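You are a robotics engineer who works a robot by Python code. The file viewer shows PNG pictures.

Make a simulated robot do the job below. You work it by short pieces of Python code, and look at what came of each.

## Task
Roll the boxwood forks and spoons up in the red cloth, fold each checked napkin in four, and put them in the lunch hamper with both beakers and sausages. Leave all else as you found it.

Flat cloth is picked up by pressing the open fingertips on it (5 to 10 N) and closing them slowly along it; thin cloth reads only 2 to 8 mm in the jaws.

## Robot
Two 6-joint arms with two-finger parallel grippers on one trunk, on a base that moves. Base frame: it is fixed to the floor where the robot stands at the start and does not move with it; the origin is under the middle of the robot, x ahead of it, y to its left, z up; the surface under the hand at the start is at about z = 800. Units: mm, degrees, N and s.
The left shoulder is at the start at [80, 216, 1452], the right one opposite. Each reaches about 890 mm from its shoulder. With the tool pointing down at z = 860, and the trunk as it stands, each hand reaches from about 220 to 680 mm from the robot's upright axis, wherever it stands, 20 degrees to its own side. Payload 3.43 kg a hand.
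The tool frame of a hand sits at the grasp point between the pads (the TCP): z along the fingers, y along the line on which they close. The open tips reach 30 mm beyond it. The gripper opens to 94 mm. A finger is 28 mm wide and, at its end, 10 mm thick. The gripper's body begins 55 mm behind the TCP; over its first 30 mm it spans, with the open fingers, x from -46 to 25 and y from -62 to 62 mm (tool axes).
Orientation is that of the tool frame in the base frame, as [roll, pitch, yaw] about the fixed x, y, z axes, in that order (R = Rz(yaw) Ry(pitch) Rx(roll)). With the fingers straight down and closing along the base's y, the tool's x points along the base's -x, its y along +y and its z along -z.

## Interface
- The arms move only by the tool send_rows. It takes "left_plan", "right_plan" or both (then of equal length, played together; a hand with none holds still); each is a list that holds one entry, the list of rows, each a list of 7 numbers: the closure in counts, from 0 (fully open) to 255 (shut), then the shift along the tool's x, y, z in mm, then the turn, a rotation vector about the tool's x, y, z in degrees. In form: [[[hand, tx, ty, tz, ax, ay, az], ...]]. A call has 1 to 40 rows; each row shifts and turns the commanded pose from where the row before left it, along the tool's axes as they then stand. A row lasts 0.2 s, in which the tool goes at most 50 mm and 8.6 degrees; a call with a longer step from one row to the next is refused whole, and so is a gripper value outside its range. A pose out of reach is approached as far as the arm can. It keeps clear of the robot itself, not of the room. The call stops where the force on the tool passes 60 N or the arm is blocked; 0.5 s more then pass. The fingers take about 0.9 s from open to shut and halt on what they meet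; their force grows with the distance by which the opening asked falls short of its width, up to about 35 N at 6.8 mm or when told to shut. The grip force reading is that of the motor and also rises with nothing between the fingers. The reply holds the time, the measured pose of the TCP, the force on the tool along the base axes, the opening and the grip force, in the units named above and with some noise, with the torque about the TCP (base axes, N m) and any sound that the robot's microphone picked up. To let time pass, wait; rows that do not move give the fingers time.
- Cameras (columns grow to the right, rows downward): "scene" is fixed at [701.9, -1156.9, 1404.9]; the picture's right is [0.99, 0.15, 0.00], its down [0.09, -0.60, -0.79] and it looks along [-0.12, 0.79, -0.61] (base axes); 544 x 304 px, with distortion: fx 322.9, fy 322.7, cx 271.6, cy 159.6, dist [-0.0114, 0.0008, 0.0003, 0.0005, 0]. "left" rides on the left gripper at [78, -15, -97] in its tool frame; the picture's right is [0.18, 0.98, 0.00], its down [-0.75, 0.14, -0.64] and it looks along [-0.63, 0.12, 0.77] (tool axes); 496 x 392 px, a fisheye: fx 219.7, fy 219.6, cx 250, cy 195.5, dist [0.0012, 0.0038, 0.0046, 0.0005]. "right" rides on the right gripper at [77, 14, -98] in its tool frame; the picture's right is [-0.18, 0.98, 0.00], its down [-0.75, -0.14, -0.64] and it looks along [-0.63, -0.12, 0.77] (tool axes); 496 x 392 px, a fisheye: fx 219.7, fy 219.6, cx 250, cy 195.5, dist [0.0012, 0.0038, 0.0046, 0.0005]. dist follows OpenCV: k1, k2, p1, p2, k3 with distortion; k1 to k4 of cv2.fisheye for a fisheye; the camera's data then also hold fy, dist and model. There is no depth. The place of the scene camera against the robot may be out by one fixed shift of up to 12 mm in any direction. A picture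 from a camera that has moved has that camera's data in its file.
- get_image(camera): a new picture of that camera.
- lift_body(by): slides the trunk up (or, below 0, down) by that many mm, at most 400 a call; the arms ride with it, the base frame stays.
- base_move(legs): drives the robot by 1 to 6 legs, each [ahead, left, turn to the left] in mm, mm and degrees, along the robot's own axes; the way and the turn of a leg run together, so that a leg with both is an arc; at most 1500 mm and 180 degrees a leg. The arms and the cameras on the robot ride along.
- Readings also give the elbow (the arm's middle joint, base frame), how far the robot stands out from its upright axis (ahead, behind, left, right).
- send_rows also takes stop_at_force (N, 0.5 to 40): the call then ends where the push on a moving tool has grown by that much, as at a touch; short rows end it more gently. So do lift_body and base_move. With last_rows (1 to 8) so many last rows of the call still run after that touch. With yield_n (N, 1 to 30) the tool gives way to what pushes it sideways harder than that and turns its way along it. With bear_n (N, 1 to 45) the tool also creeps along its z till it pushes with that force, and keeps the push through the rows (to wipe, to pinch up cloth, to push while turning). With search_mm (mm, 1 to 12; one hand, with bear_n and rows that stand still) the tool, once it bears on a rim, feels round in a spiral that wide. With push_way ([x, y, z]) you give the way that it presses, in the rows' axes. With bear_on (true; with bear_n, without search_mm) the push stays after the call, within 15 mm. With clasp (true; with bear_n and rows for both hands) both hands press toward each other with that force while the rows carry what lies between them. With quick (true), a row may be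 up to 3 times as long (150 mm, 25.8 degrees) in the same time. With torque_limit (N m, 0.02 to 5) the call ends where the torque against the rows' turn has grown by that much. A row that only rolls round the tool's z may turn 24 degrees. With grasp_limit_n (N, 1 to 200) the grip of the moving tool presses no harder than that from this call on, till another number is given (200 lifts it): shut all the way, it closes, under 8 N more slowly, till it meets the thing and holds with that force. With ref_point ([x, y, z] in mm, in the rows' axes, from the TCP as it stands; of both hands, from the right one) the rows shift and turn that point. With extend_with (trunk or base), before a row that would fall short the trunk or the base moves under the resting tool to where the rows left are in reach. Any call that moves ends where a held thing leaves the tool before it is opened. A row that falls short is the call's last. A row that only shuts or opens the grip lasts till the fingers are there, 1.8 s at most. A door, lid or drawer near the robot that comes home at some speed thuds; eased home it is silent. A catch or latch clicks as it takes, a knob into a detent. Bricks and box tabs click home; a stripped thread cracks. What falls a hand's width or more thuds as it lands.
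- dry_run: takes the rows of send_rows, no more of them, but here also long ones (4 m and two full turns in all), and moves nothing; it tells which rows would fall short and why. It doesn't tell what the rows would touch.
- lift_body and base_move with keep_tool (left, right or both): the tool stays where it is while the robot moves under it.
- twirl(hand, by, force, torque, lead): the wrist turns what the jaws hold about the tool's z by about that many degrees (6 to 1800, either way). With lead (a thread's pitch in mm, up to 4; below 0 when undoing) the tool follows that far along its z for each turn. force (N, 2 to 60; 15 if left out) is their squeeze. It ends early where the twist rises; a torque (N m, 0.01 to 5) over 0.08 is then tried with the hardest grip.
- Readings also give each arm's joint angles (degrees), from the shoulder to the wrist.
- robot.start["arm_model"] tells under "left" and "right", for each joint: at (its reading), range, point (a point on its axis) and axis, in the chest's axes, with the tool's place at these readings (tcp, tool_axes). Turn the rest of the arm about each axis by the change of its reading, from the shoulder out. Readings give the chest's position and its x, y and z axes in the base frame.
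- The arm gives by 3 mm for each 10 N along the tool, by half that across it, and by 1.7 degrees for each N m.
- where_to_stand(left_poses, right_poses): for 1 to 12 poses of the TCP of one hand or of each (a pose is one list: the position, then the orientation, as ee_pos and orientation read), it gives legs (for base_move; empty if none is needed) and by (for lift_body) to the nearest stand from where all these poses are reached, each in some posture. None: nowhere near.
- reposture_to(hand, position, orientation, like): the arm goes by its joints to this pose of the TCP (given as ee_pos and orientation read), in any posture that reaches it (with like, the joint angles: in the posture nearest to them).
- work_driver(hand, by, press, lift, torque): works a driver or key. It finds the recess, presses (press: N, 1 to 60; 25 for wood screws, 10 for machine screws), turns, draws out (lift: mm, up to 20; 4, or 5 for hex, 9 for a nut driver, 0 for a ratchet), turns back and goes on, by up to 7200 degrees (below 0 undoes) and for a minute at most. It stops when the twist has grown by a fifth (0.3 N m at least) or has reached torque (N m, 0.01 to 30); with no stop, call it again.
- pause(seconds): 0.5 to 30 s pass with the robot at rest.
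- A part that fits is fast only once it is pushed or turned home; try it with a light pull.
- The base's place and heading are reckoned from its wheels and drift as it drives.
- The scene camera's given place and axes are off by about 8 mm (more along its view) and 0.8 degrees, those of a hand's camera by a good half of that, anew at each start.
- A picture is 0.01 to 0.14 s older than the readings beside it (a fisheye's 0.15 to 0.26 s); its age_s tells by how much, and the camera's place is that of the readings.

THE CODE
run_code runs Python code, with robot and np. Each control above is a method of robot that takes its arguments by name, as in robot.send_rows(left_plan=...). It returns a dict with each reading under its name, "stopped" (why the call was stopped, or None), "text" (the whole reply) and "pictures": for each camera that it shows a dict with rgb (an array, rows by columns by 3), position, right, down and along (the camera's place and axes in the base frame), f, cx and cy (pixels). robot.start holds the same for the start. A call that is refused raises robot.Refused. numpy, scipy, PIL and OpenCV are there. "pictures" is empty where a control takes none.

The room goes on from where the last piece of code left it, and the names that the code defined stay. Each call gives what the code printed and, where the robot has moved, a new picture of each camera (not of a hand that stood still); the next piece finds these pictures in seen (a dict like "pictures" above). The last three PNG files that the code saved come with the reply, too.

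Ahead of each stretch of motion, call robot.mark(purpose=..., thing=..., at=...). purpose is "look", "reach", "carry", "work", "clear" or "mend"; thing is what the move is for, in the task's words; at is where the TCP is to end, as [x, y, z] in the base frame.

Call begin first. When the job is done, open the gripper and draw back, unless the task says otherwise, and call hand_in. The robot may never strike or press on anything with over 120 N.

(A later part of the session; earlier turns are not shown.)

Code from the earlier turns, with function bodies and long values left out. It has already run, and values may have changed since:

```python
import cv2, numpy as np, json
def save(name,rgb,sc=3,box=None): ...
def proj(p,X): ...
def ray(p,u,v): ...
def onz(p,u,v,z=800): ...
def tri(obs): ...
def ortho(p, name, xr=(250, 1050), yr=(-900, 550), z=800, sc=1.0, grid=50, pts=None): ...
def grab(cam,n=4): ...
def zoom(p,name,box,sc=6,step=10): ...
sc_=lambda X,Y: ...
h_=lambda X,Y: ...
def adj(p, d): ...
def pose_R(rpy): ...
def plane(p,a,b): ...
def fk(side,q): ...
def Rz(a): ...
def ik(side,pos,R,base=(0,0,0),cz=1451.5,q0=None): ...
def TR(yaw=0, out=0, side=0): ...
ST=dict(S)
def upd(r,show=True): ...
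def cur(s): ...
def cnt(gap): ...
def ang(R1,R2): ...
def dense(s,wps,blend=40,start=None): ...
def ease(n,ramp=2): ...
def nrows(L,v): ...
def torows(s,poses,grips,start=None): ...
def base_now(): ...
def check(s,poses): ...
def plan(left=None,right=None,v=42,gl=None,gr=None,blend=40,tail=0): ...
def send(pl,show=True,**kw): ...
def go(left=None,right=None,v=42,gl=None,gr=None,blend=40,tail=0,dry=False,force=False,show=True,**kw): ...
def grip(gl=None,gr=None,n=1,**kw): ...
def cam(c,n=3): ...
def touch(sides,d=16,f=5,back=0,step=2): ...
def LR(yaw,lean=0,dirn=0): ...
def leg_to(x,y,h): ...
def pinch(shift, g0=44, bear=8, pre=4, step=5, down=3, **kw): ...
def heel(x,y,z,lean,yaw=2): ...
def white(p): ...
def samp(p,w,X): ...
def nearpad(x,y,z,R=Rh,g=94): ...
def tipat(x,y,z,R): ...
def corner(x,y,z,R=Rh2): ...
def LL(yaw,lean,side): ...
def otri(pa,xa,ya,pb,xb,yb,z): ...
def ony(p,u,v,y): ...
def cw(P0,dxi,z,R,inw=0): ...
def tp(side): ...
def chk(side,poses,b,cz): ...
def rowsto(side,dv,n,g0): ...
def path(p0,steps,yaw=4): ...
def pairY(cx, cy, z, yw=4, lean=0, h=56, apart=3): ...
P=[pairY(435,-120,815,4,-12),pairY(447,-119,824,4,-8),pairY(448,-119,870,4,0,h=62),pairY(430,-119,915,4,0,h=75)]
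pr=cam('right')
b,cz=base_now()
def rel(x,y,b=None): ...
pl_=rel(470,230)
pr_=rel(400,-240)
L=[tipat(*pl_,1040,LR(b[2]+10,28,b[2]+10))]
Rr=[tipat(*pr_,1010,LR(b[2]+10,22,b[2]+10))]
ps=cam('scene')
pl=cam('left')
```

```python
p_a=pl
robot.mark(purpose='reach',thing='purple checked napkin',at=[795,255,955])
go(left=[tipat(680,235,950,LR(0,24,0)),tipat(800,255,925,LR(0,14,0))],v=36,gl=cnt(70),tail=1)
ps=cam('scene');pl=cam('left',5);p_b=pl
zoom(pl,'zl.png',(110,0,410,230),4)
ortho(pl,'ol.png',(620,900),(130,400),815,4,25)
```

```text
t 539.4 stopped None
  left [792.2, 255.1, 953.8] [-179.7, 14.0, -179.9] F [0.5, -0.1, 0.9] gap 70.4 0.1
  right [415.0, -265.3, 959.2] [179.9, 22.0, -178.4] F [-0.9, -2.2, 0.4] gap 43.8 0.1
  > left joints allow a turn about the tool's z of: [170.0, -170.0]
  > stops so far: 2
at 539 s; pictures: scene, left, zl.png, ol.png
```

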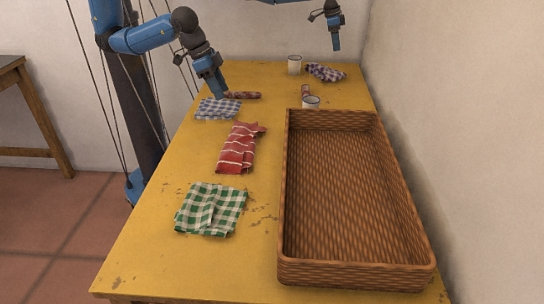

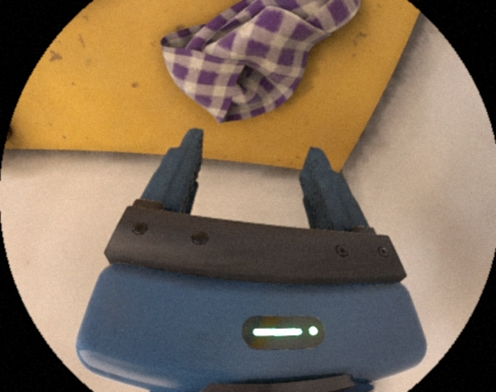

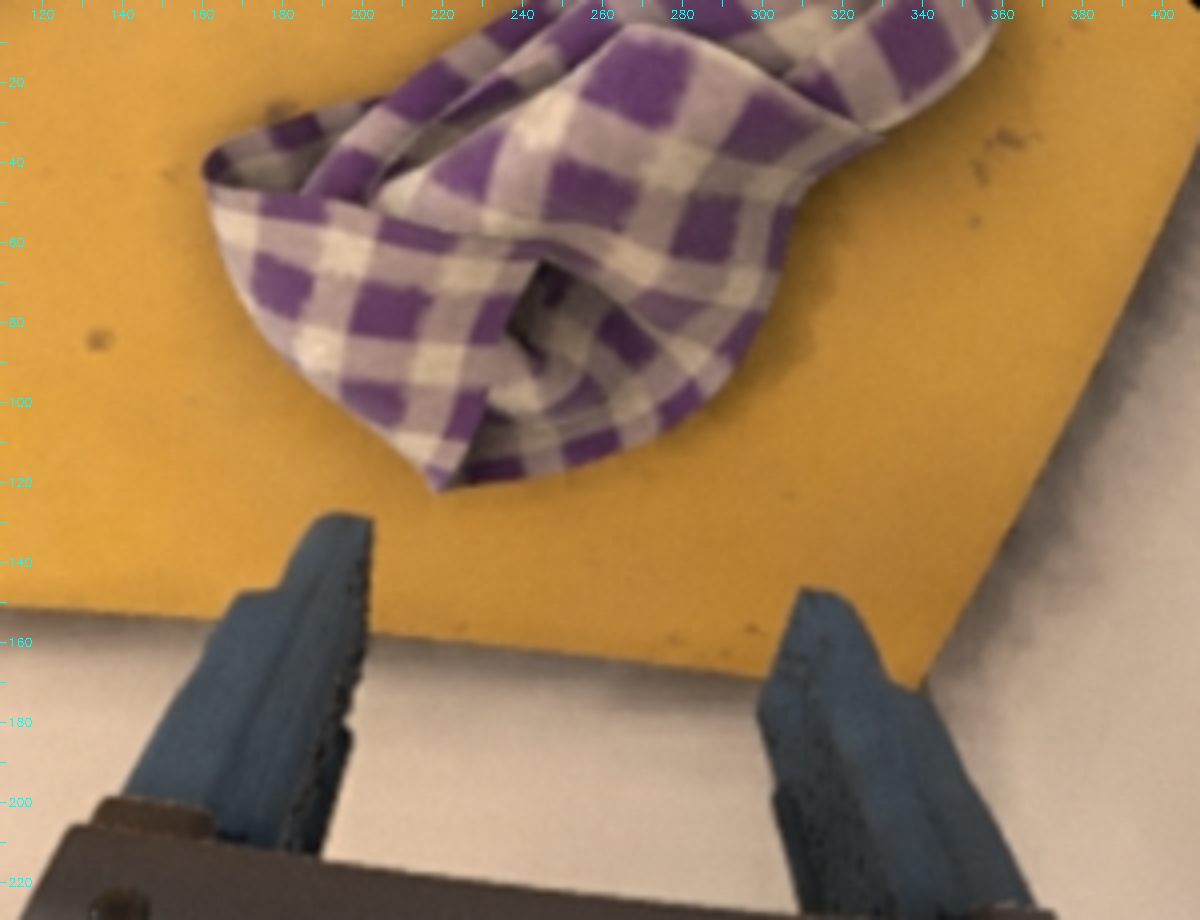

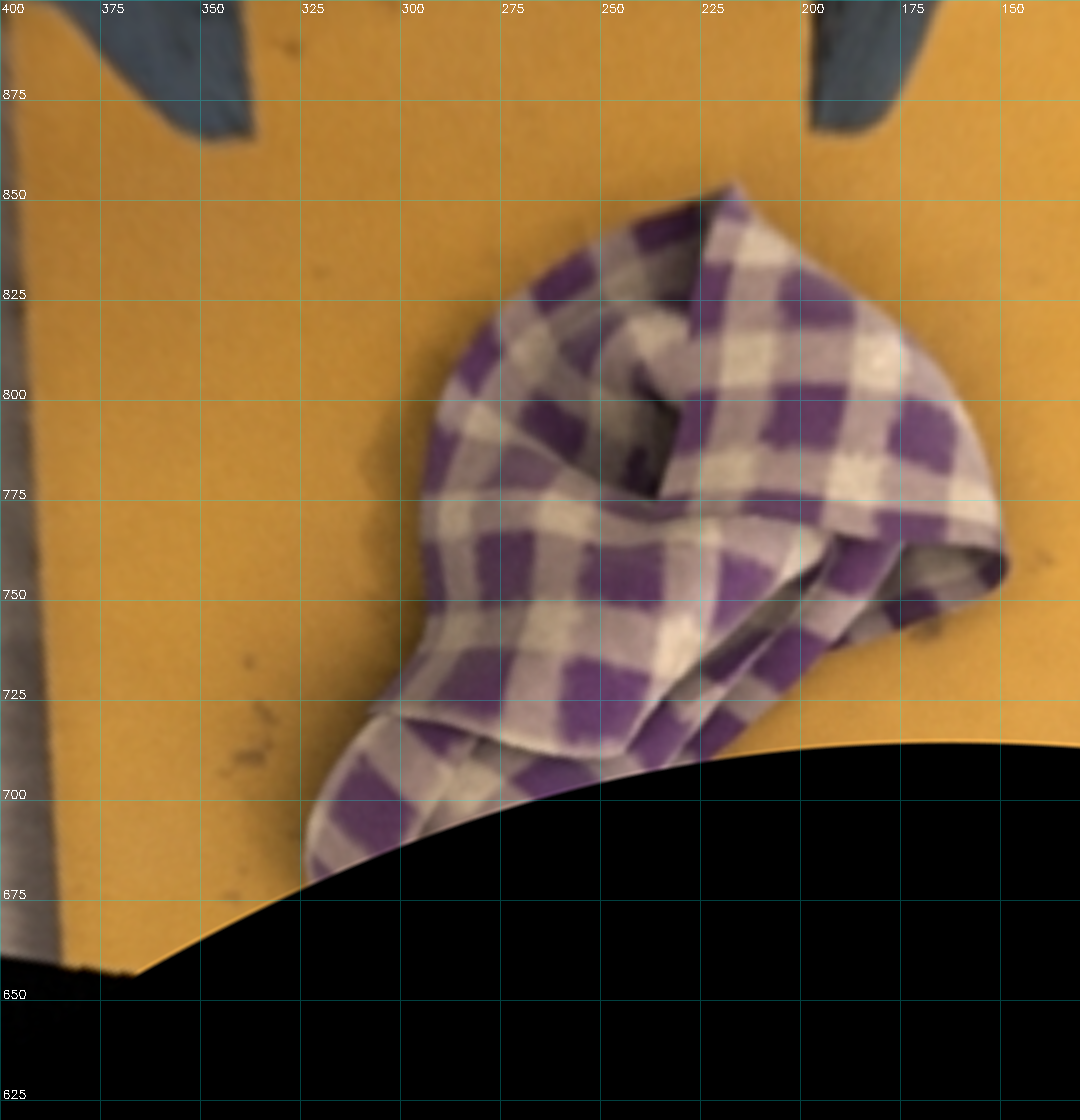

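```python
zoom(p_a,'za.png',(210,110,340,180),9)
zoom(p_b,'zb.png',(150,0,370,130),6)
for nm,(u,v) in {'corner':(245,64),'far tip':(219,121),'right loop':(161,42),'peak':(268,6)}.items():
    for z in (805,820,835,850):
        X=onz(p_b,u,v,z); print(nm,z,np.round(X,0),np.round(proj(p_a,np.array(X)),1),np.round(proj(ps,np.array(X)),1))
```

```text
corner 805 [778. 236. 805.] [263.6 150.7] [329.6  75.7]
corner 820 [773. 236. 820.] [263.9 155.9] [328.8  72.4]
corner 835 [767. 236. 835.] [264.2 161.3] [327.9  69.1]
corner 850 [762. 236. 850.] [264.5 167.1] [326.9  65.7]
far tip 805 [859. 216. 805.] [246.3 168.7] [348.1  78.6]
far tip 820 [848. 217. 820.] [247.1 172.6] [346.1  75.1]
far tip 835 [837. 219. 835.] [248.  176.7] [344.   71.5]
far tip 850 [826. 220. 850.] [248.9 181.2] [341.9  68. ]
right loop 805 [762. 145. 805.] [216.2 137.5] [325.7  84. ]
right loop 820 [757. 151. 820.] [218.3 143.4] [325.  80.]
right loop 835 [753. 157. 835.] [220.6 149.6] [324.3  76.1]
right loop 850 [748. 163. 850.] [223.1 156.2] [323.6  72. ]
peak 805 [713. 246. 805.] [278.7 130.9] [314.9  74. ]
peak 820 [711. 246. 820.] [278.4 137.6] [314.9  70.8]
peak 835 [710. 245. 835.] [278.1 144.6] [315.   67.6]
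peak 850 [709. 245. 850.] [277.8 152. ] [315.   64.4]
at 539 s; pictures: za.png, zb.png
```

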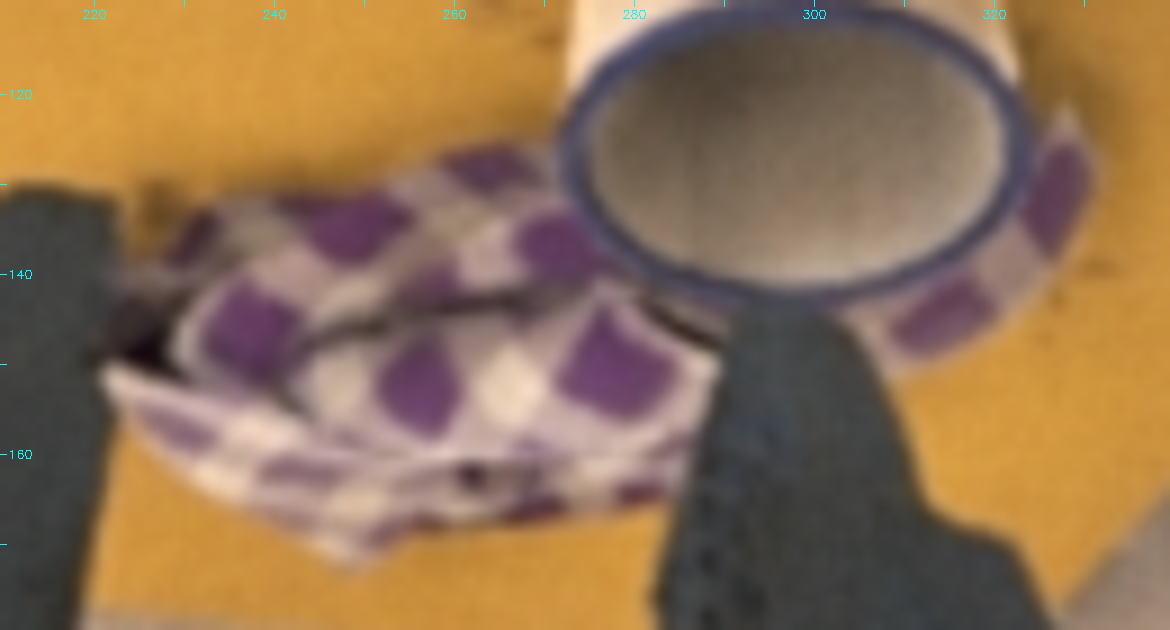

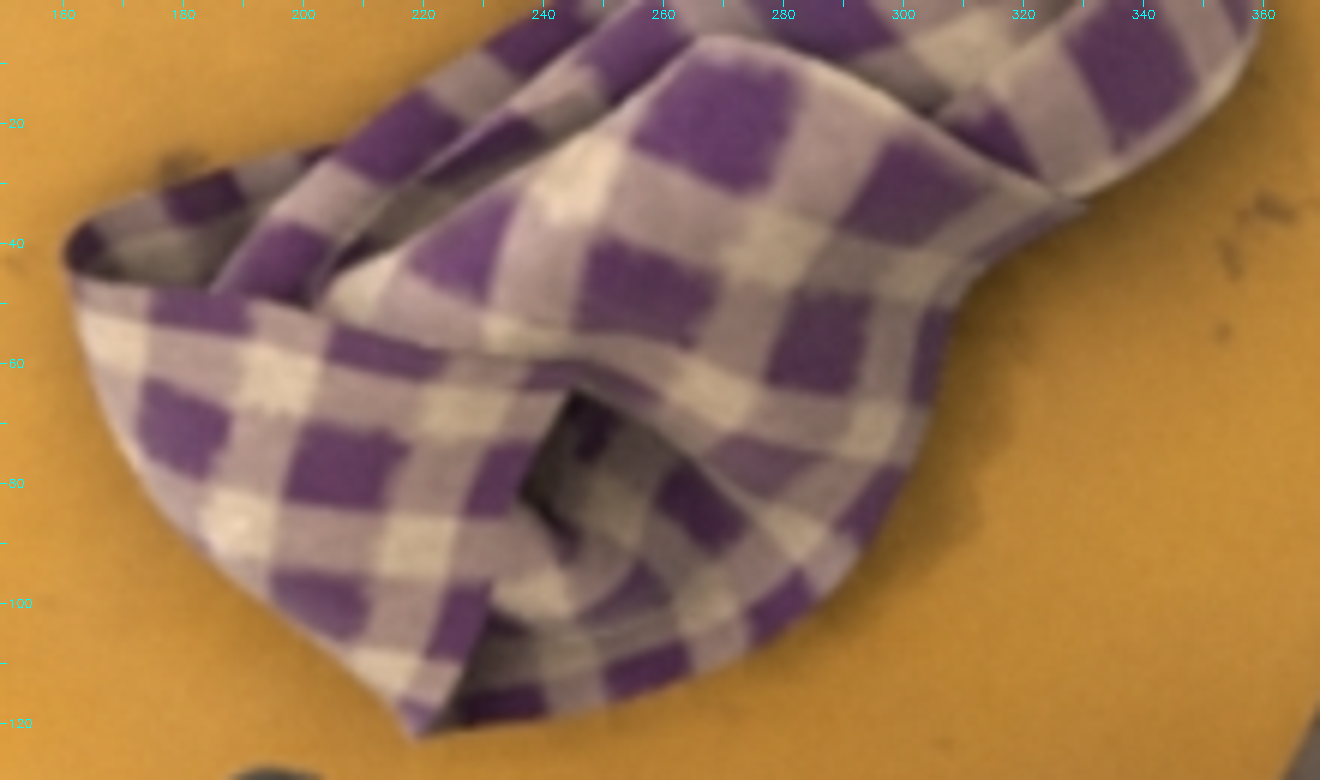

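```python
robot.mark(purpose='reach',thing='purple checked napkin',at=[725,310,930])
go(left=[tipat(725,312,900,LR(0,6,0))],v=30,gl=cnt(60),tail=1)
ps=cam('scene');pl=cam('left',5);p_c=pl
zoom(pl,'zl.png',(90,10,390,230),4)
ortho(pl,'ol.png',(590,860),(130,400),812,4,25)
```

```text
t 540.9 stopped None
  left [722.1, 312.2, 929.9] [179.7, 6.0, 180.0] F [2.2, -1.8, 0.2] gap 60.2 0.0
  right [415.1, -265.4, 959.1] [179.9, 22.0, -178.4] F [-1.0, -2.2, 0.4] gap 43.8 0.0
  > left joints allow a turn about the tool's z of: [160.0, -180.0]
  > stops so far: 2
at 541 s; pictures: scene, left, zl.png, ol.png
```

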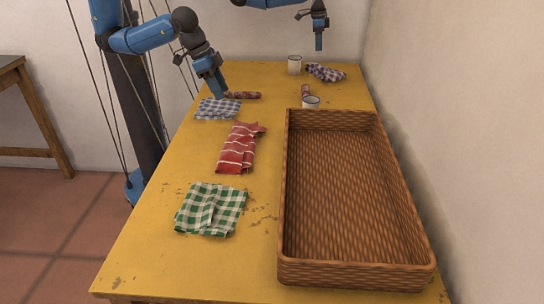

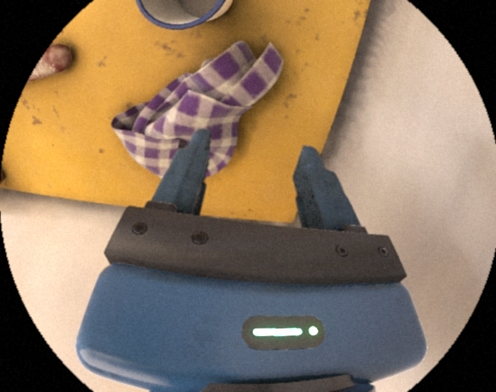

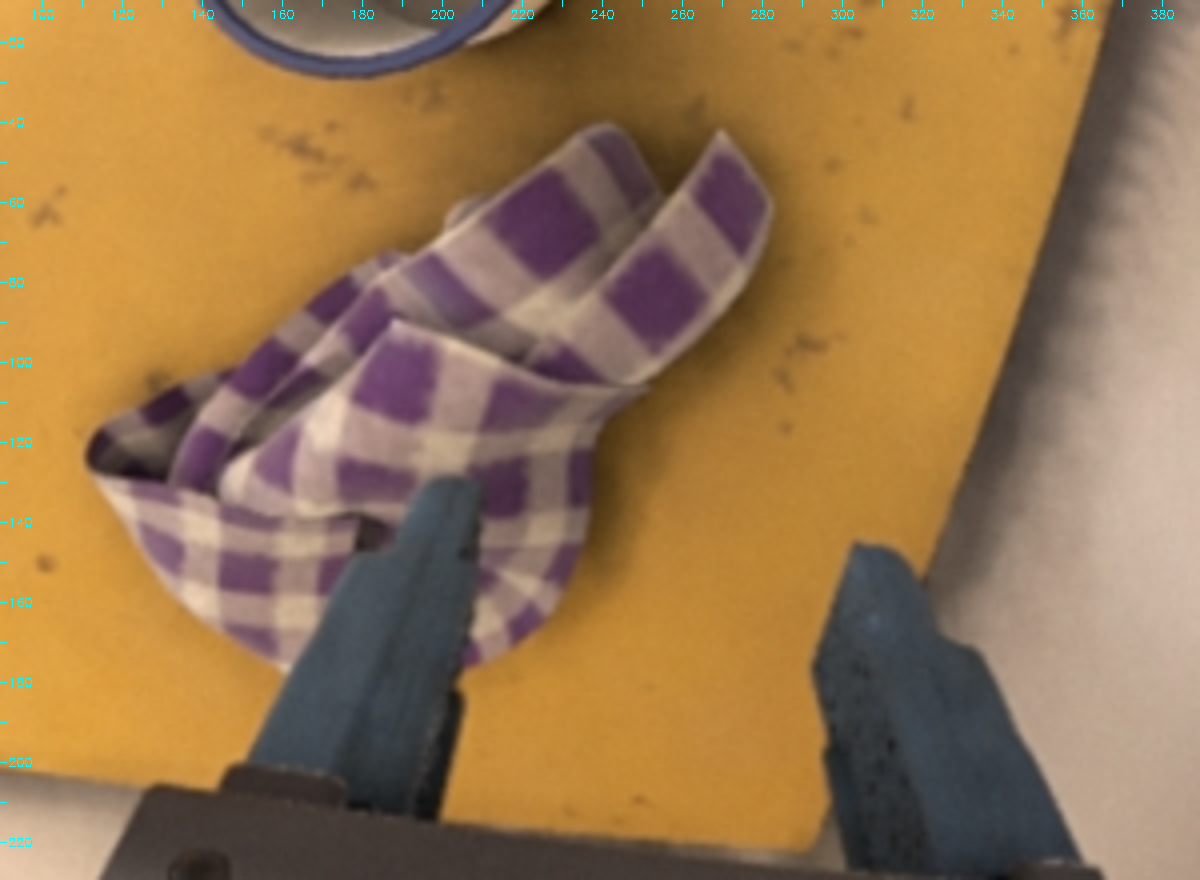

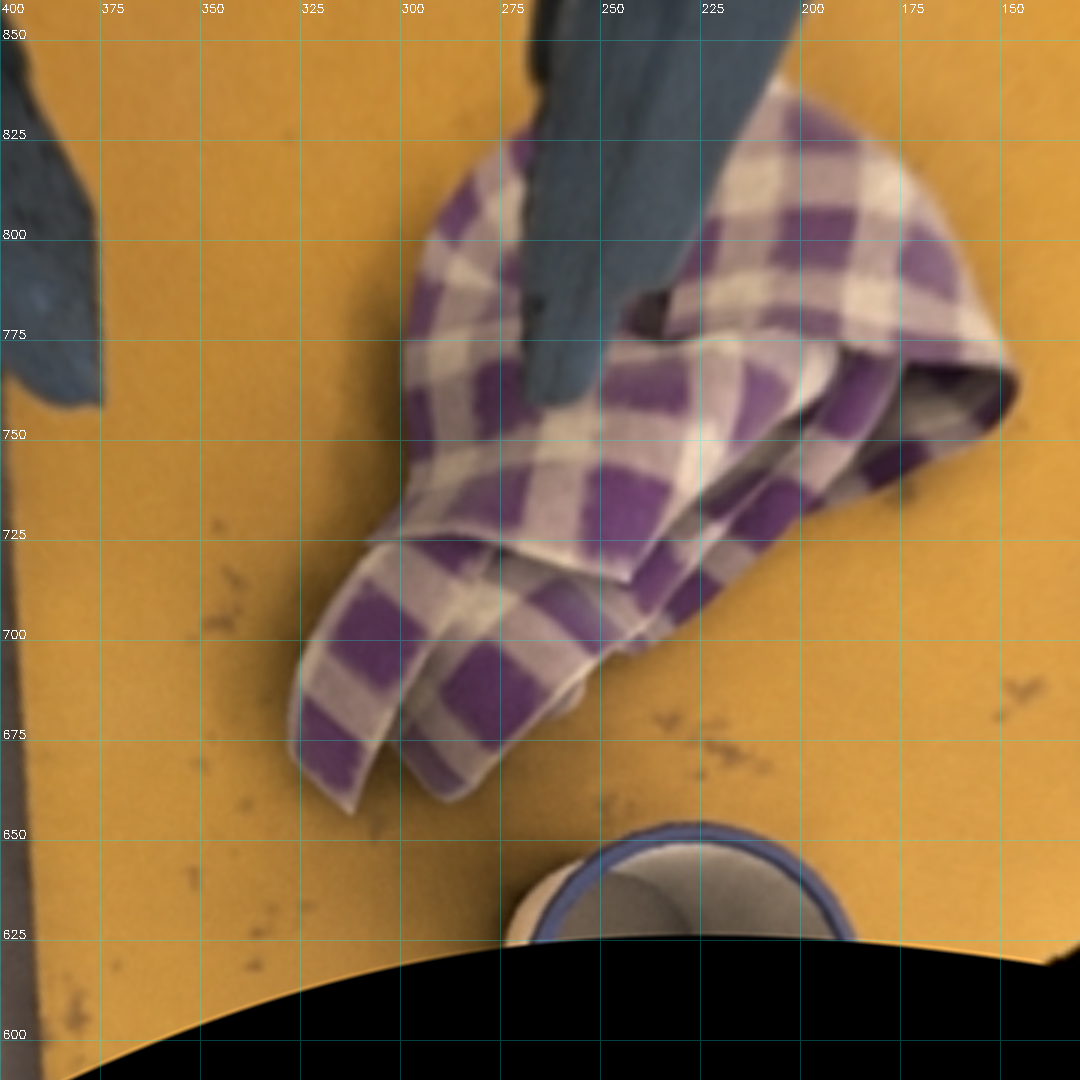

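```python
pl=cam('left',12);p_c=pl
zoom(pl,'zl.png',(175,30,295,120),11)
print('tail tip',tri([(p_c,270,42),(p_a,328,121)]))
print('tail side',tri([(p_c,282.5,61),(p_a,332,131)]))
print('peak',tri([(p_c,188,89.5),(p_a,277,141),(p_b,266,6)]))
print('hem end',tri([(p_c,252,106),(p_b,330,33)]))
print('loop',tri([(p_c,111,126),(p_b,160,42),(p_a,221,151)]))
print('flap corner',tri([(p_c,178,138),(p_b,244,62)]))
ps=cam('scene',12);zoom(ps,'z1.png',(296,55,336,85),26)
```

```text
tail tip (array([657.77656496, 311.29531039, 808.12576761]), [array([-1.9,  0.6]), array([ 1.1, -0.1])])
tail side (array([672.74072374, 325.7655321 , 812.37599034]), [array([-2. ,  0.5]), array([ 1.2, -0.1])])
peak (array([710.95383145, 244.57137292, 826.27099371]), [array([-2.1,  1.3]), array([ 0.8, -0.6]), array([ 0.9, -0.1])])
hem end (array([721.93676259, 307.86188399, 814.82325395]), [array([-0.6, -0.7]), array([0.5, 0.8])])
loop (array([752.33422706, 158.67330775, 836.06414379]), [array([-2.4,  1.4]), array([ 2.1, -0.1]), array([ 0.4, -0.9])])
flap corner (array([771.4961317, 234.4067407, 817.1124169]), [array([0.2, 0.3]), array([-0.3, -0.4])])
at 541 s; pictures: zl.png, z1.png
```

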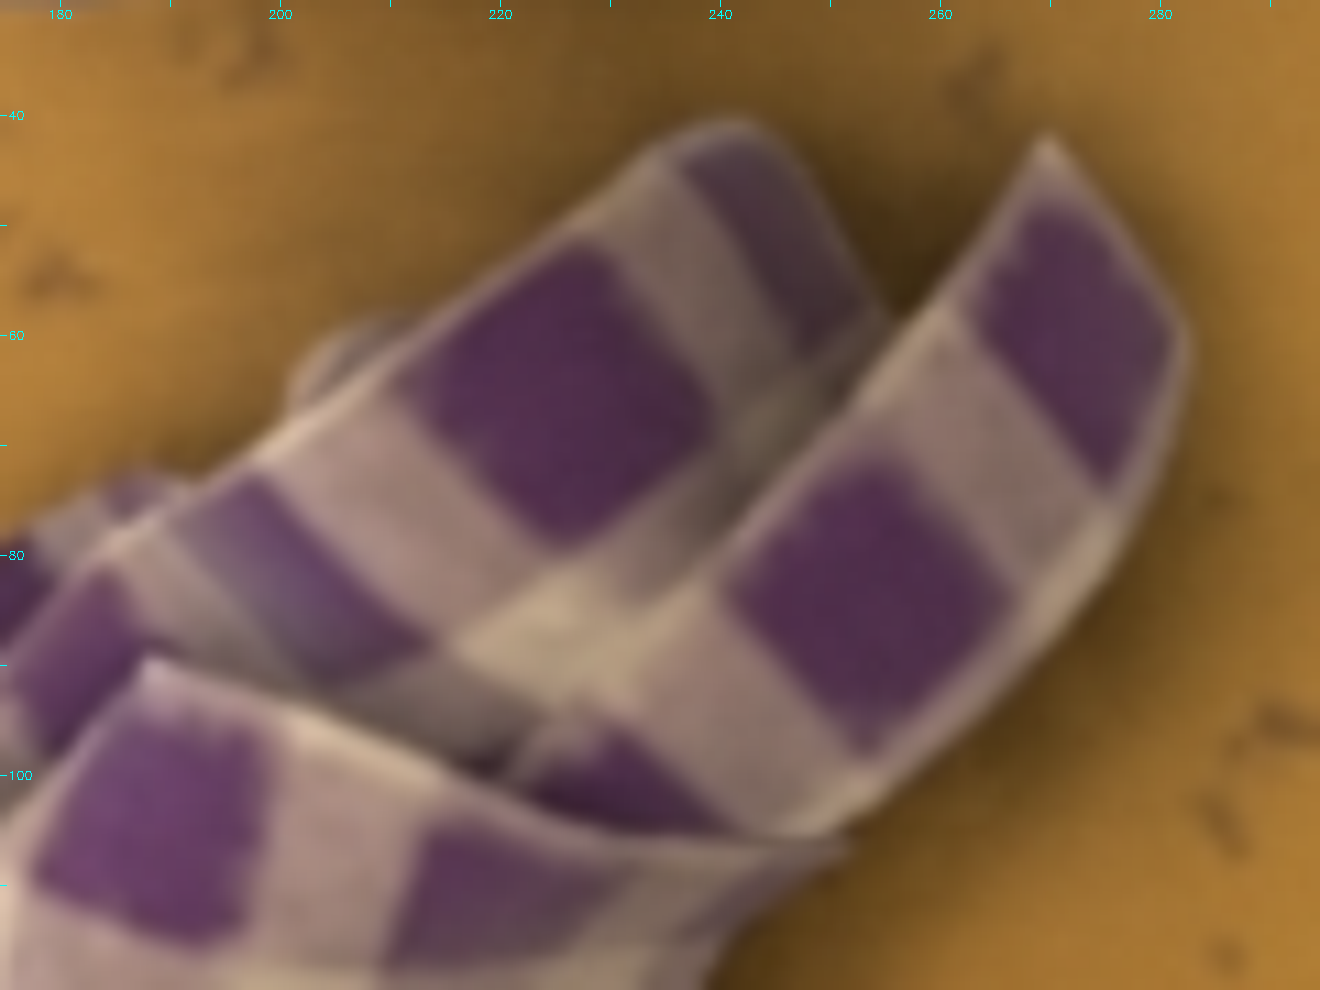

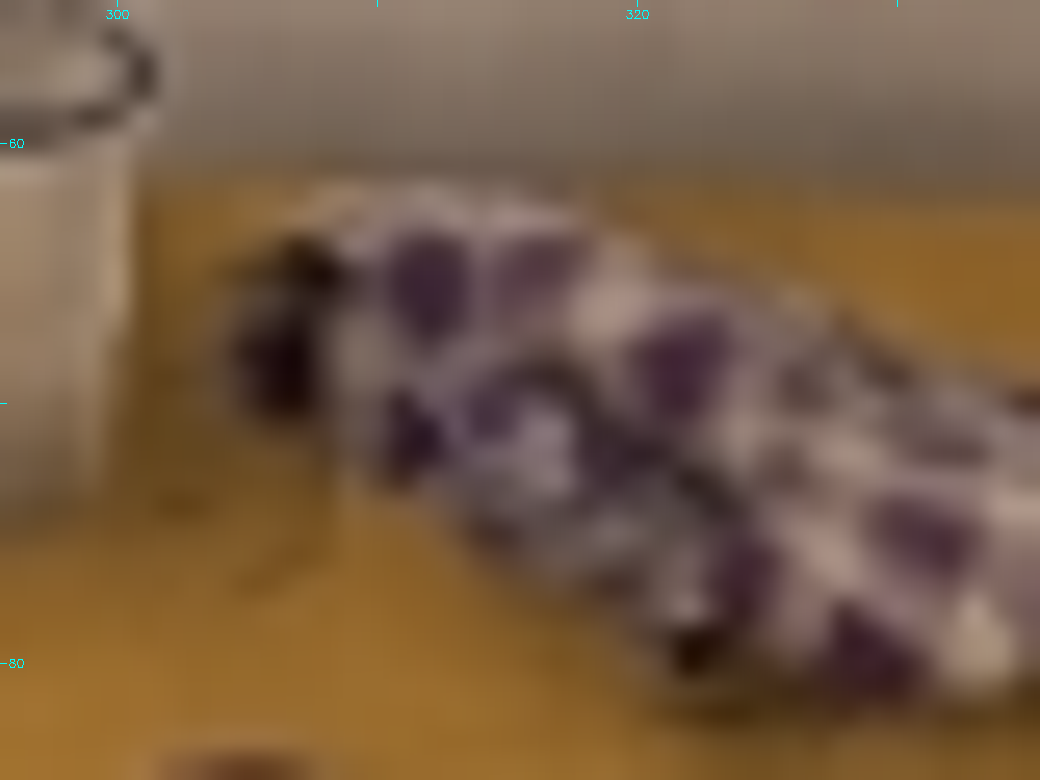

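```python
def sweep(pa,pb,xr,yr,zs,sc=1.5,win=15,shift=(0,0)):
    C=[]
    for z in zs:
        A=ortho(pa,None,xr,yr,z,sc,0).astype(np.float32).mean(-1); B=ortho(pb,None,(xr[0]+shift[0],xr[1]+shift[0]),(yr[0]+shift[1],yr[1]+shift[1]),z,sc,0).astype(np.float32).mean(-1)
        bl=lambda X: cv2.GaussianBlur(X,(0,0),win/3)
        ma,mb=bl(A),bl(B); c=(bl(A*B)-ma*mb)/np.sqrt((bl(A*A)-ma*ma+4)*(bl(B*B)-mb*mb+4))
        C.append(c)
    C=np.array(C); return np.array(zs)[C.argmax(0)],C.max(0)
# check the two views against each other on table stains
print(tri([(p_b,134,85),(p_c,101,150.5)]))
xr=(700,870);yr=(140,320)
Z,Cm=sweep(p_b,p_c,xr,yr,np.arange(795,850,1.),2,24)
np.set_printoptions(linewidth=200)
print('   y',list(range(300,145,-10)))
for x in range(850,705,-10):
    print(x,' '.join('%4d'%(Z[int((xr[1]-x)*2),int((yr[1]-y)*2)]-800) if Cm[int((xr[1]-x)*2),int((yr[1]-y)*2)]>0.8 else '   .' for y in range(300,145,-10)))
ortho(p_b,'ob.png',xr,yr,822,6,10);ortho(p_c,'oc.png',xr,yr,822,6,10)
```

```text
(array([829.80585211,  92.44791203, 780.31149148]), [array([0.2, 0.1]), array([-0.2, -0.1])])
   y [300, 290, 280, 270, 260, 250, 240, 230, 220, 210, 200, 190, 180, 170, 160, 150]
850    .    .    .    .    .    .    .    .    .    .    .    .    .    .    .    .
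840    .    .    .   -5    .    .    .    .    .    .    .    .    .    .    .    .
830   -5    .   -5    .    .    .    .    .    .    .   13   12   11    .    .    .
820   -5   -5   -5    .    .    .    .    .   15   17   17   15   12   12    .    .
810   -3   -4   -5   -5    .    .    .    .   14   18   19   18   15   13    9    .
800   -1   -2   -3   -2    .    .    .    .   15   18   19   19   17   13    7    5
790    .    1    3    .    .    .    .   13   18   21   21   20   19   15    .    6
780   -2    7    .    .    .    .    .   20   23   25   25   23   20   18    .   11
770   -1    5   14    .    .    .    .   25   29   28   27   26   24   22   18    .
760    .    5   12    .    .    .   25   30   31   29   18    7   -1   -2   23   20
750   -3    5   13   20    .    .   33   32   30   26    0    0   -5   -5    2    7
740    1    9   17   26   32   35   35   30   27    .   -1   -4    .   -5   -5   -1
730   12    .   28   29   32   35   33   29    .    .   -5   -5   49   45    .    .
720   26   31   33   33   32   29    .    9    .    .    .    .    .    .    .    .
710   25   28   32   32   31    .    .    .    .    .    .    .    .    .    .    .
at 541 s; pictures: ob.png, oc.png
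```

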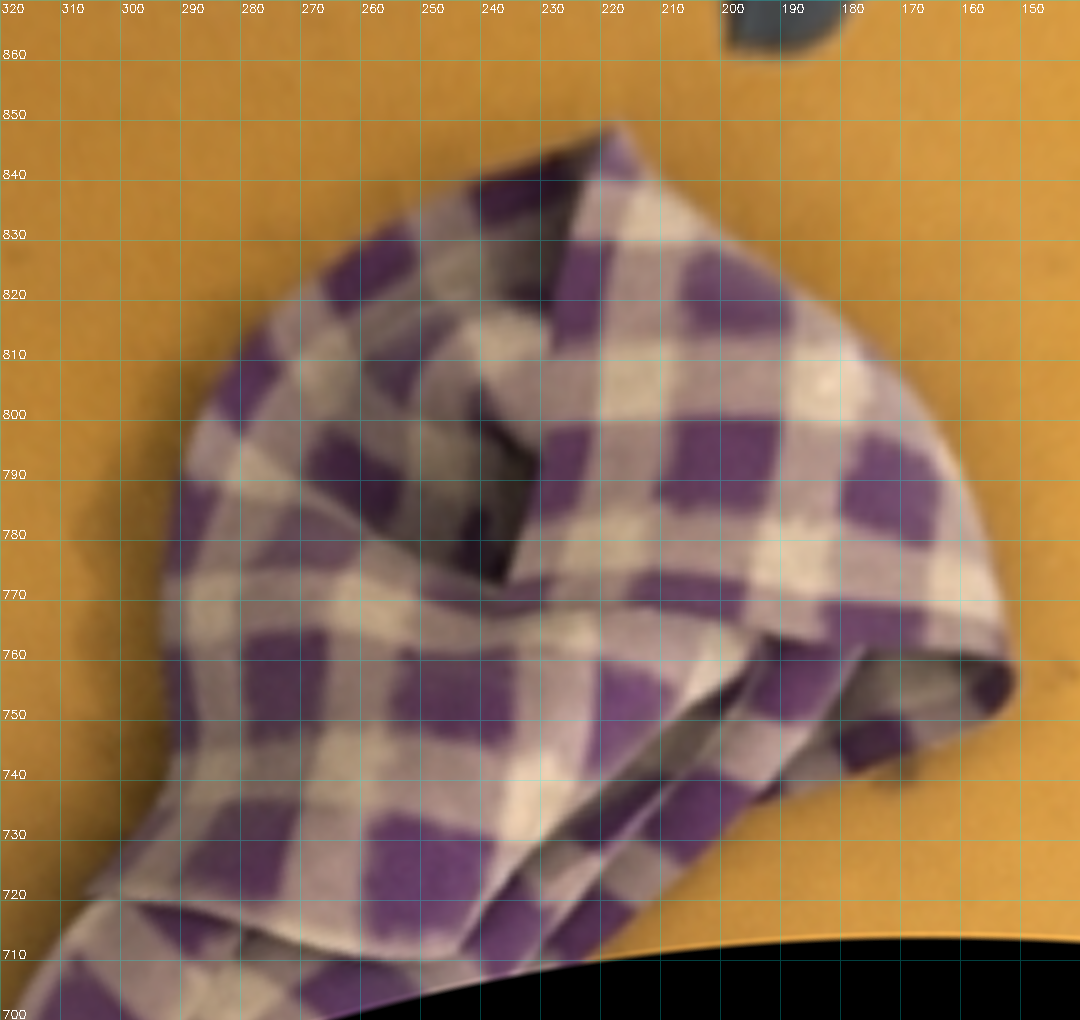

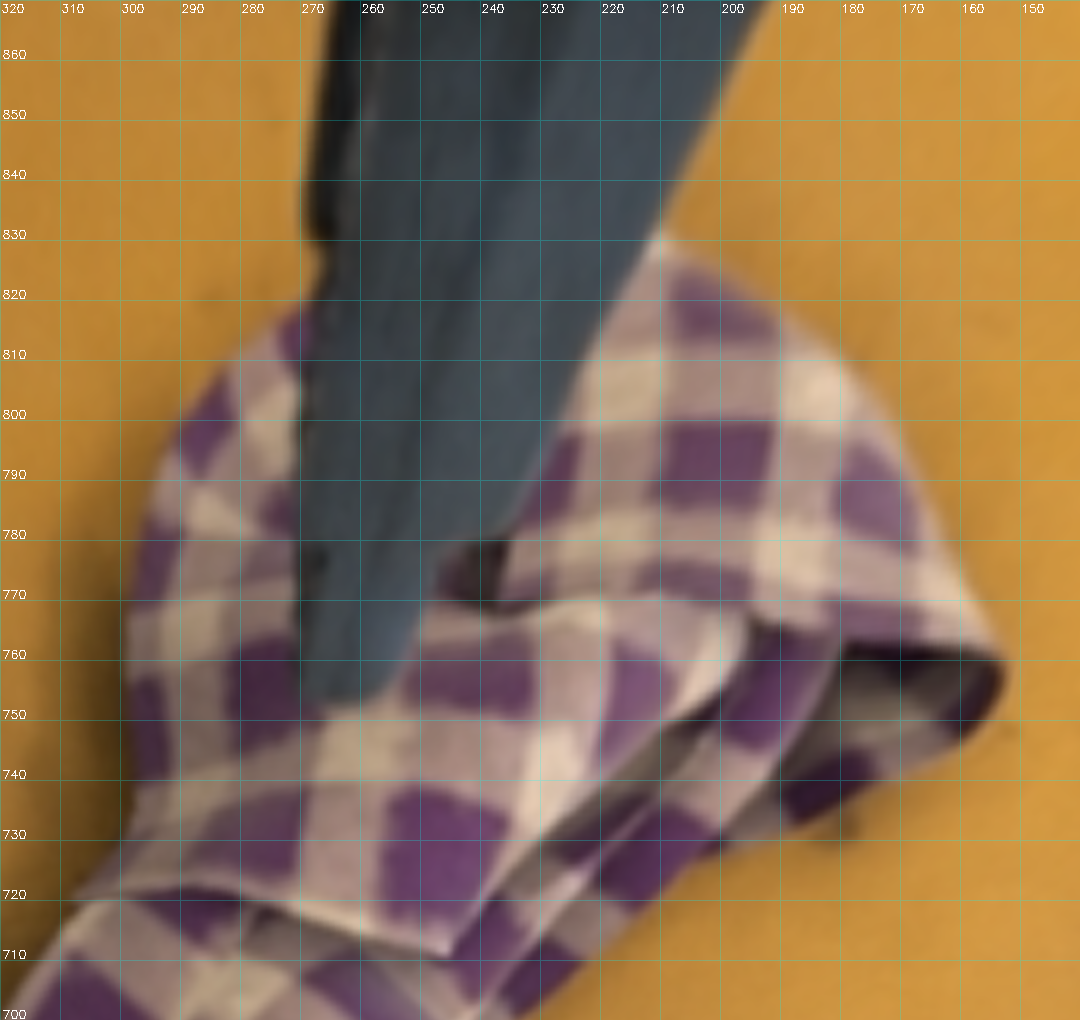

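```python
b,cz=base_now()
az=-66
def fl(x,y,z,lean,gap,az=az):
    # pose such that the inner edge of the LOWER fingertip is at x,y,z
    R=LR(az+90,lean,az); ydir=R[:,1]
    if ydir[2]>0: ydir=-ydir
    c=np.array([x,y,z])-ydir*gap/2
    return tipat(*c,R)
for cz_ in (1420,1380,1350):
  for ln in (28,34):
    P=[fl(778,250,860,ln,34),fl(786,226,826,ln,34)]
    print(cz_,ln,chk('left',P,b,cz_))
q,e,el=ik('left',*fl(786,226,826,34,34),b,1350,ST['left_joint angles'])
pts=fk('left',q)[2]; print([(Rz(b[2])@p+[b[0],b[1],1350]).round(0) for p in pts])
# wall: where table edge and wall line are
ortho(p_c,'oc.png',(600,950),(250,520),800,3,25)
```

```text
1420 28 [(37, -73, 0.0), (23, -62, 6.4)]
1420 34 [(36, -72, 0.0), (23, -62, 7.5)]
1380 28 [(49, -82, 0.0), (37, -73, 0.0)]
1380 34 [(49, -81, 0.0), (36, -72, 0.0)]
1350 28 [(56, -87, 0.0), (46, -79, 0.0)]
1350 34 [(56, -86, 0.0), (46, -78, 0.0)]
[array([ 176.,  235., 1452.]), array([ 176.,  235., 1350.]), array([ 244.,  247., 1266.]), array([ 429.,  279., 1091.]), array([ 526.,  296., 1047.]), array([ 738.,  333., 1030.]), array([754., 297., 972.])]
at 541 s; pictures: oc.png
```

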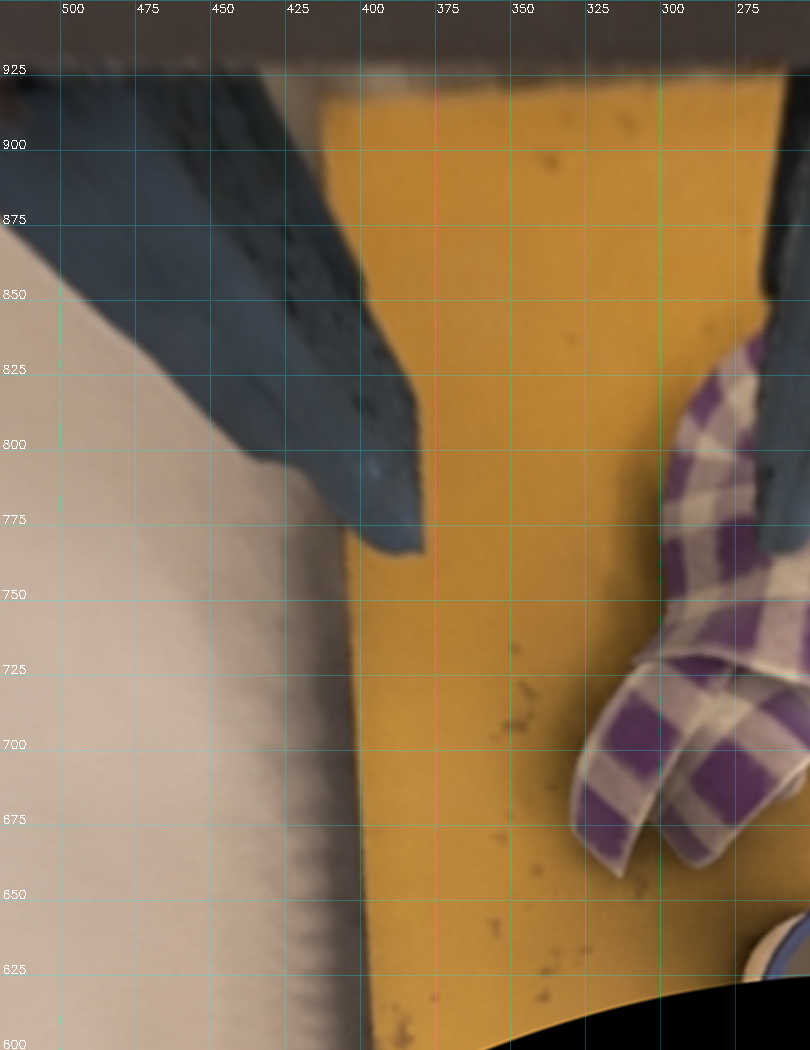

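```python
robot.mark(purpose='reach',thing='purple checked napkin',at=[775,240,880])
go(left=[fl(779,244,905,36,34)],v=30,gl=cnt(34))
upd(robot.lift_body(by=-52))
pl=cam('left',6);p_d=pl;ps=cam('scene',6)
zoom(pl,'zl.png',(130,40,370,230),5)
zoom(ps,'z1.png',(290,30,370,90),14)
print(tp('left'),tp('right'))
```

```text
t 543.3 stopped None
  left [777.6, 247.4, 939.3] [-143.9, 0.0, -156.2] F [-1.5, 3.6, 0.4] gap 34.2 0.0
  right [415.2, -265.3, 959.1] [179.9, 22.0, -178.4] F [-0.9, -2.2, 0.4] gap 43.8 0.1
  > left joints allow a turn about the tool's z of: [180.0, -160.0]
  > stops so far: 2
t 544.5 stopped None
  left [777.1, 247.2, 887.7] [-143.9, 0.0, -156.2] F [-0.1, 2.3, -0.6] gap 34.2 0.1
  right [414.9, -265.5, 907.2] [179.9, 22.0, -178.4] F [-1.7, -0.6, 0.6] gap 43.8 0.0
  > stops so far: 2
[784.23302256 231.0272729  863.46030348] [ 426.13233712 -265.13387214  879.38452673]
at 545 s; pictures: scene, right, left, zl.png, z1.png
```

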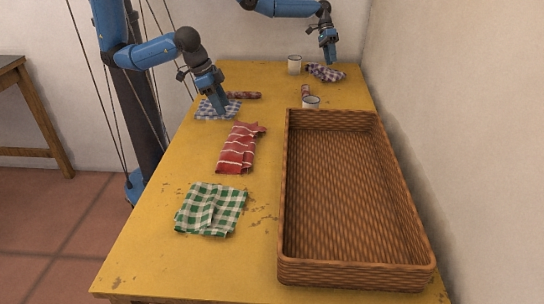

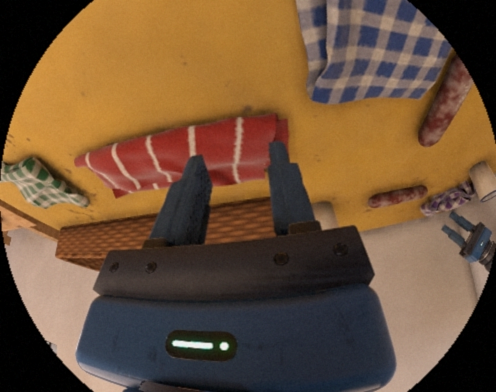

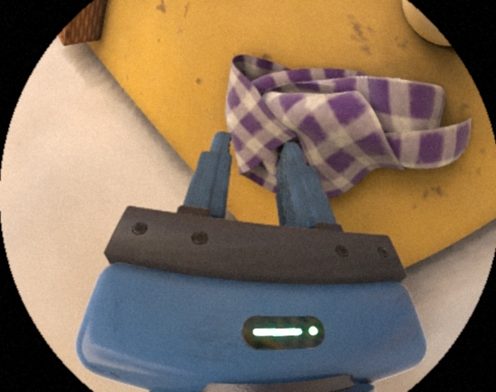

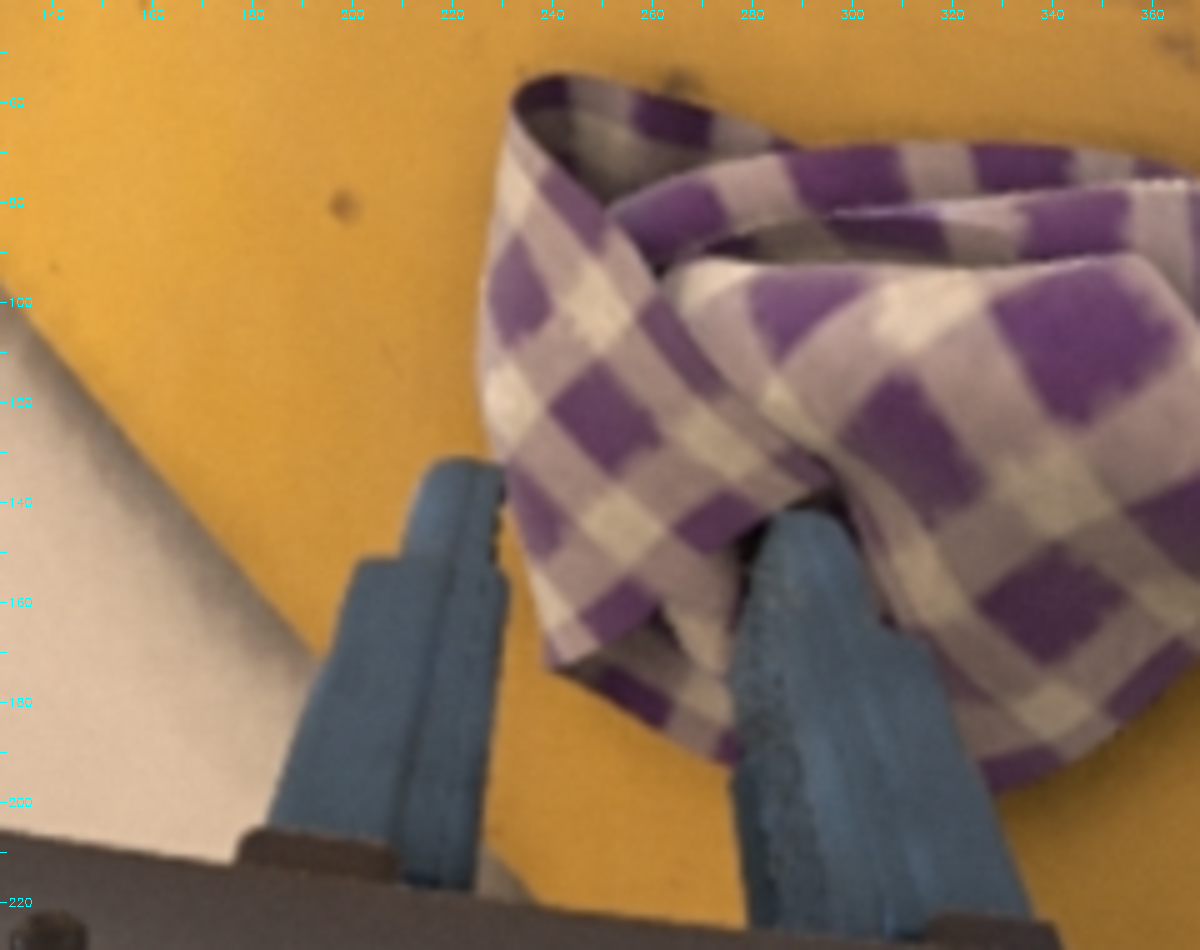

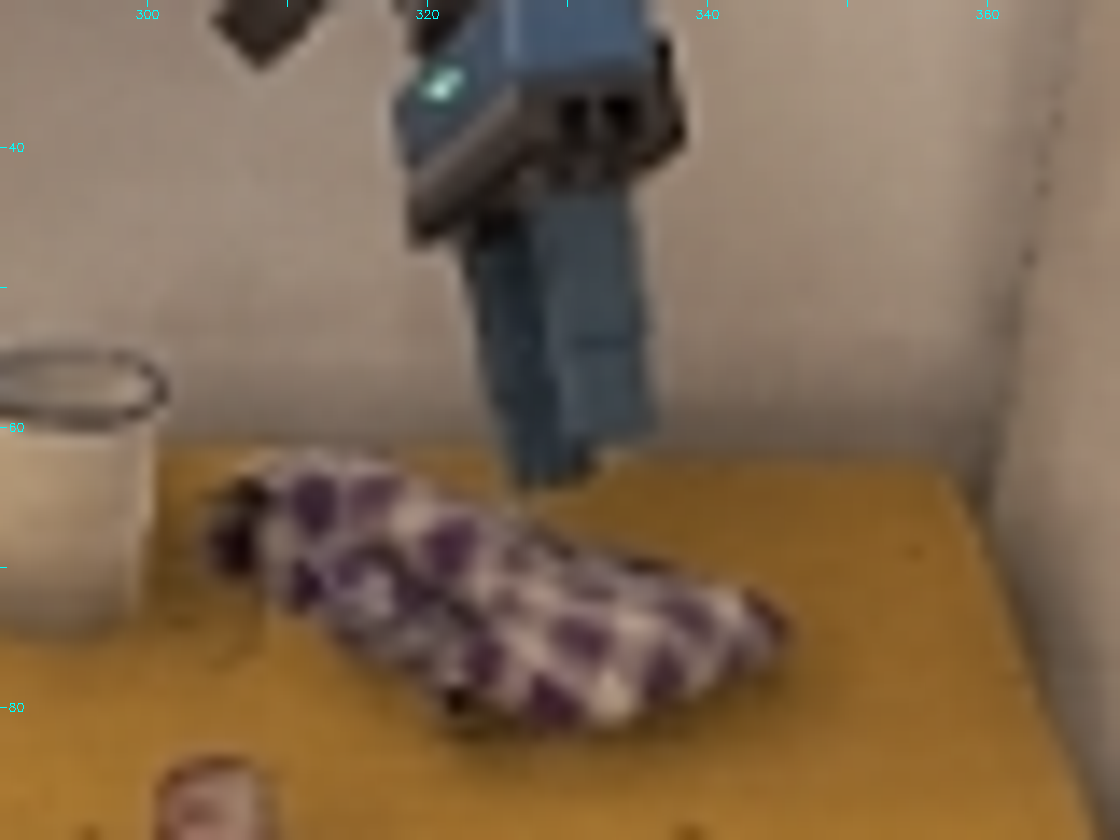

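```python
print('stain',tri([(p_b,134,85),(p_c,101,150.5),(p_d,198,81)]), tri([(p_b,134,85),(p_d,198,81)])[0])
print('purple sq',tri([(p_b,206,77),(p_c,151,153),(p_d,250.5,123)]), tri([(p_b,206,77),(p_d,250.5,123)])[0])
print('edge sq1',tri([(p_b,233.5,79.5),(p_d,273.5,144)]))
print('edge sq2',tri([(p_b,227,104),(p_d,254,162.5)]))
print('white near corner',tri([(p_b,227,68),(p_c,165,144),(p_d,275,128.5)]),tri([(p_b,227,68),(p_d,275,128.5)])[0])
print('corner',tri([(p_b,245,63),(p_d,296,136)]))
print('far tip',tri([(p_b,219,121),(p_d,239,172),(p_a,249,172)]))
print('ridge sq',tri([(p_b,258,49),(p_d,312,129)]))
print('loop',tri([(p_b,160,42),(p_d,232,61),(p_a,221,151)]))
```

```text
stain (array([823.85590231,  97.76284262, 790.12208258]), [array([-0.1, -0.3]), array([-1.4,  0.8]), array([1.9, 0.8])]) [818.48715761 103.27364296 799.93614914]
purple sq (array([792.1818598 , 199.36888389, 823.03034029]), [array([-0.2,  0.4]), array([-1.6,  0. ]), array([2.1, 1.2])]) [787.1745348  200.93352509 832.0754143 ]
edge sq1 (array([786.50458073, 227.21968145, 830.40331328]), [array([-0.6, -0.7]), array([0. , 1.1])])
edge sq2 (array([818.64455738, 223.8840156 , 826.08138521]), [array([-0.6, -0.6]), array([0.1, 1. ])])
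white near corner (array([779.81137878, 218.42760664, 820.36633591]), [array([-0.9, -0.2]), array([-0.6,  0.6]), array([1.8, 0.8])]) [775.47269153 219.71026584 830.0800441 ]
corner (array([769.05000845, 235.34616187, 825.57722181]), [array([-0.5, -0.7]), array([0. , 1.1])])
far tip (array([845.35510368, 218.32838579, 821.02527492]), [array([ 0.8, -1.1]), array([1.3, 1.3]), array([-1.3,  0.5])])
ridge sq (array([745.48753219, 243.41838561, 849.02786324]), [array([-0.8, -1.3]), array([-0.1,  2.1])])
loop (array([752.81374876, 158.13501048, 837.51917811]), [array([1. , 0.9]), array([-0.3, -1.3]), array([-0. , -0.1])])
at 545 s; pictures: none, as the robot has not moved
```

```python
robot.mark(purpose='reach',thing='purple checked napkin',at=[783,222,855])
go(left=[fl(785,244,822,36,34),fl(784.5,236,818,36,34),fl(785,220,821,36,34)],v=10,blend=5,tail=1)
pl=cam('left',6);ps=cam('scene',6)
zoom(pl,'zl.png',(130,40,370,230),5)
zoom(ps,'z1.png',(290,30,370,90),14)
```

```text
t 546.6 stopped None
  left [784.0, 223.9, 854.6] [-143.9, 0.0, -155.7] F [-0.3, 3.5, -0.4] gap 34.2 0.0
  right [414.9, -265.4, 906.7] [179.9, 22.0, -178.4] F [-1.7, -0.8, 0.7] gap 43.8 0.1
  > left joints allow a turn about the tool's z of: [170.0, -160.0]
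  > stops so far: 2
at 547 s; pictures: scene, left, zl.png, z1.png
```

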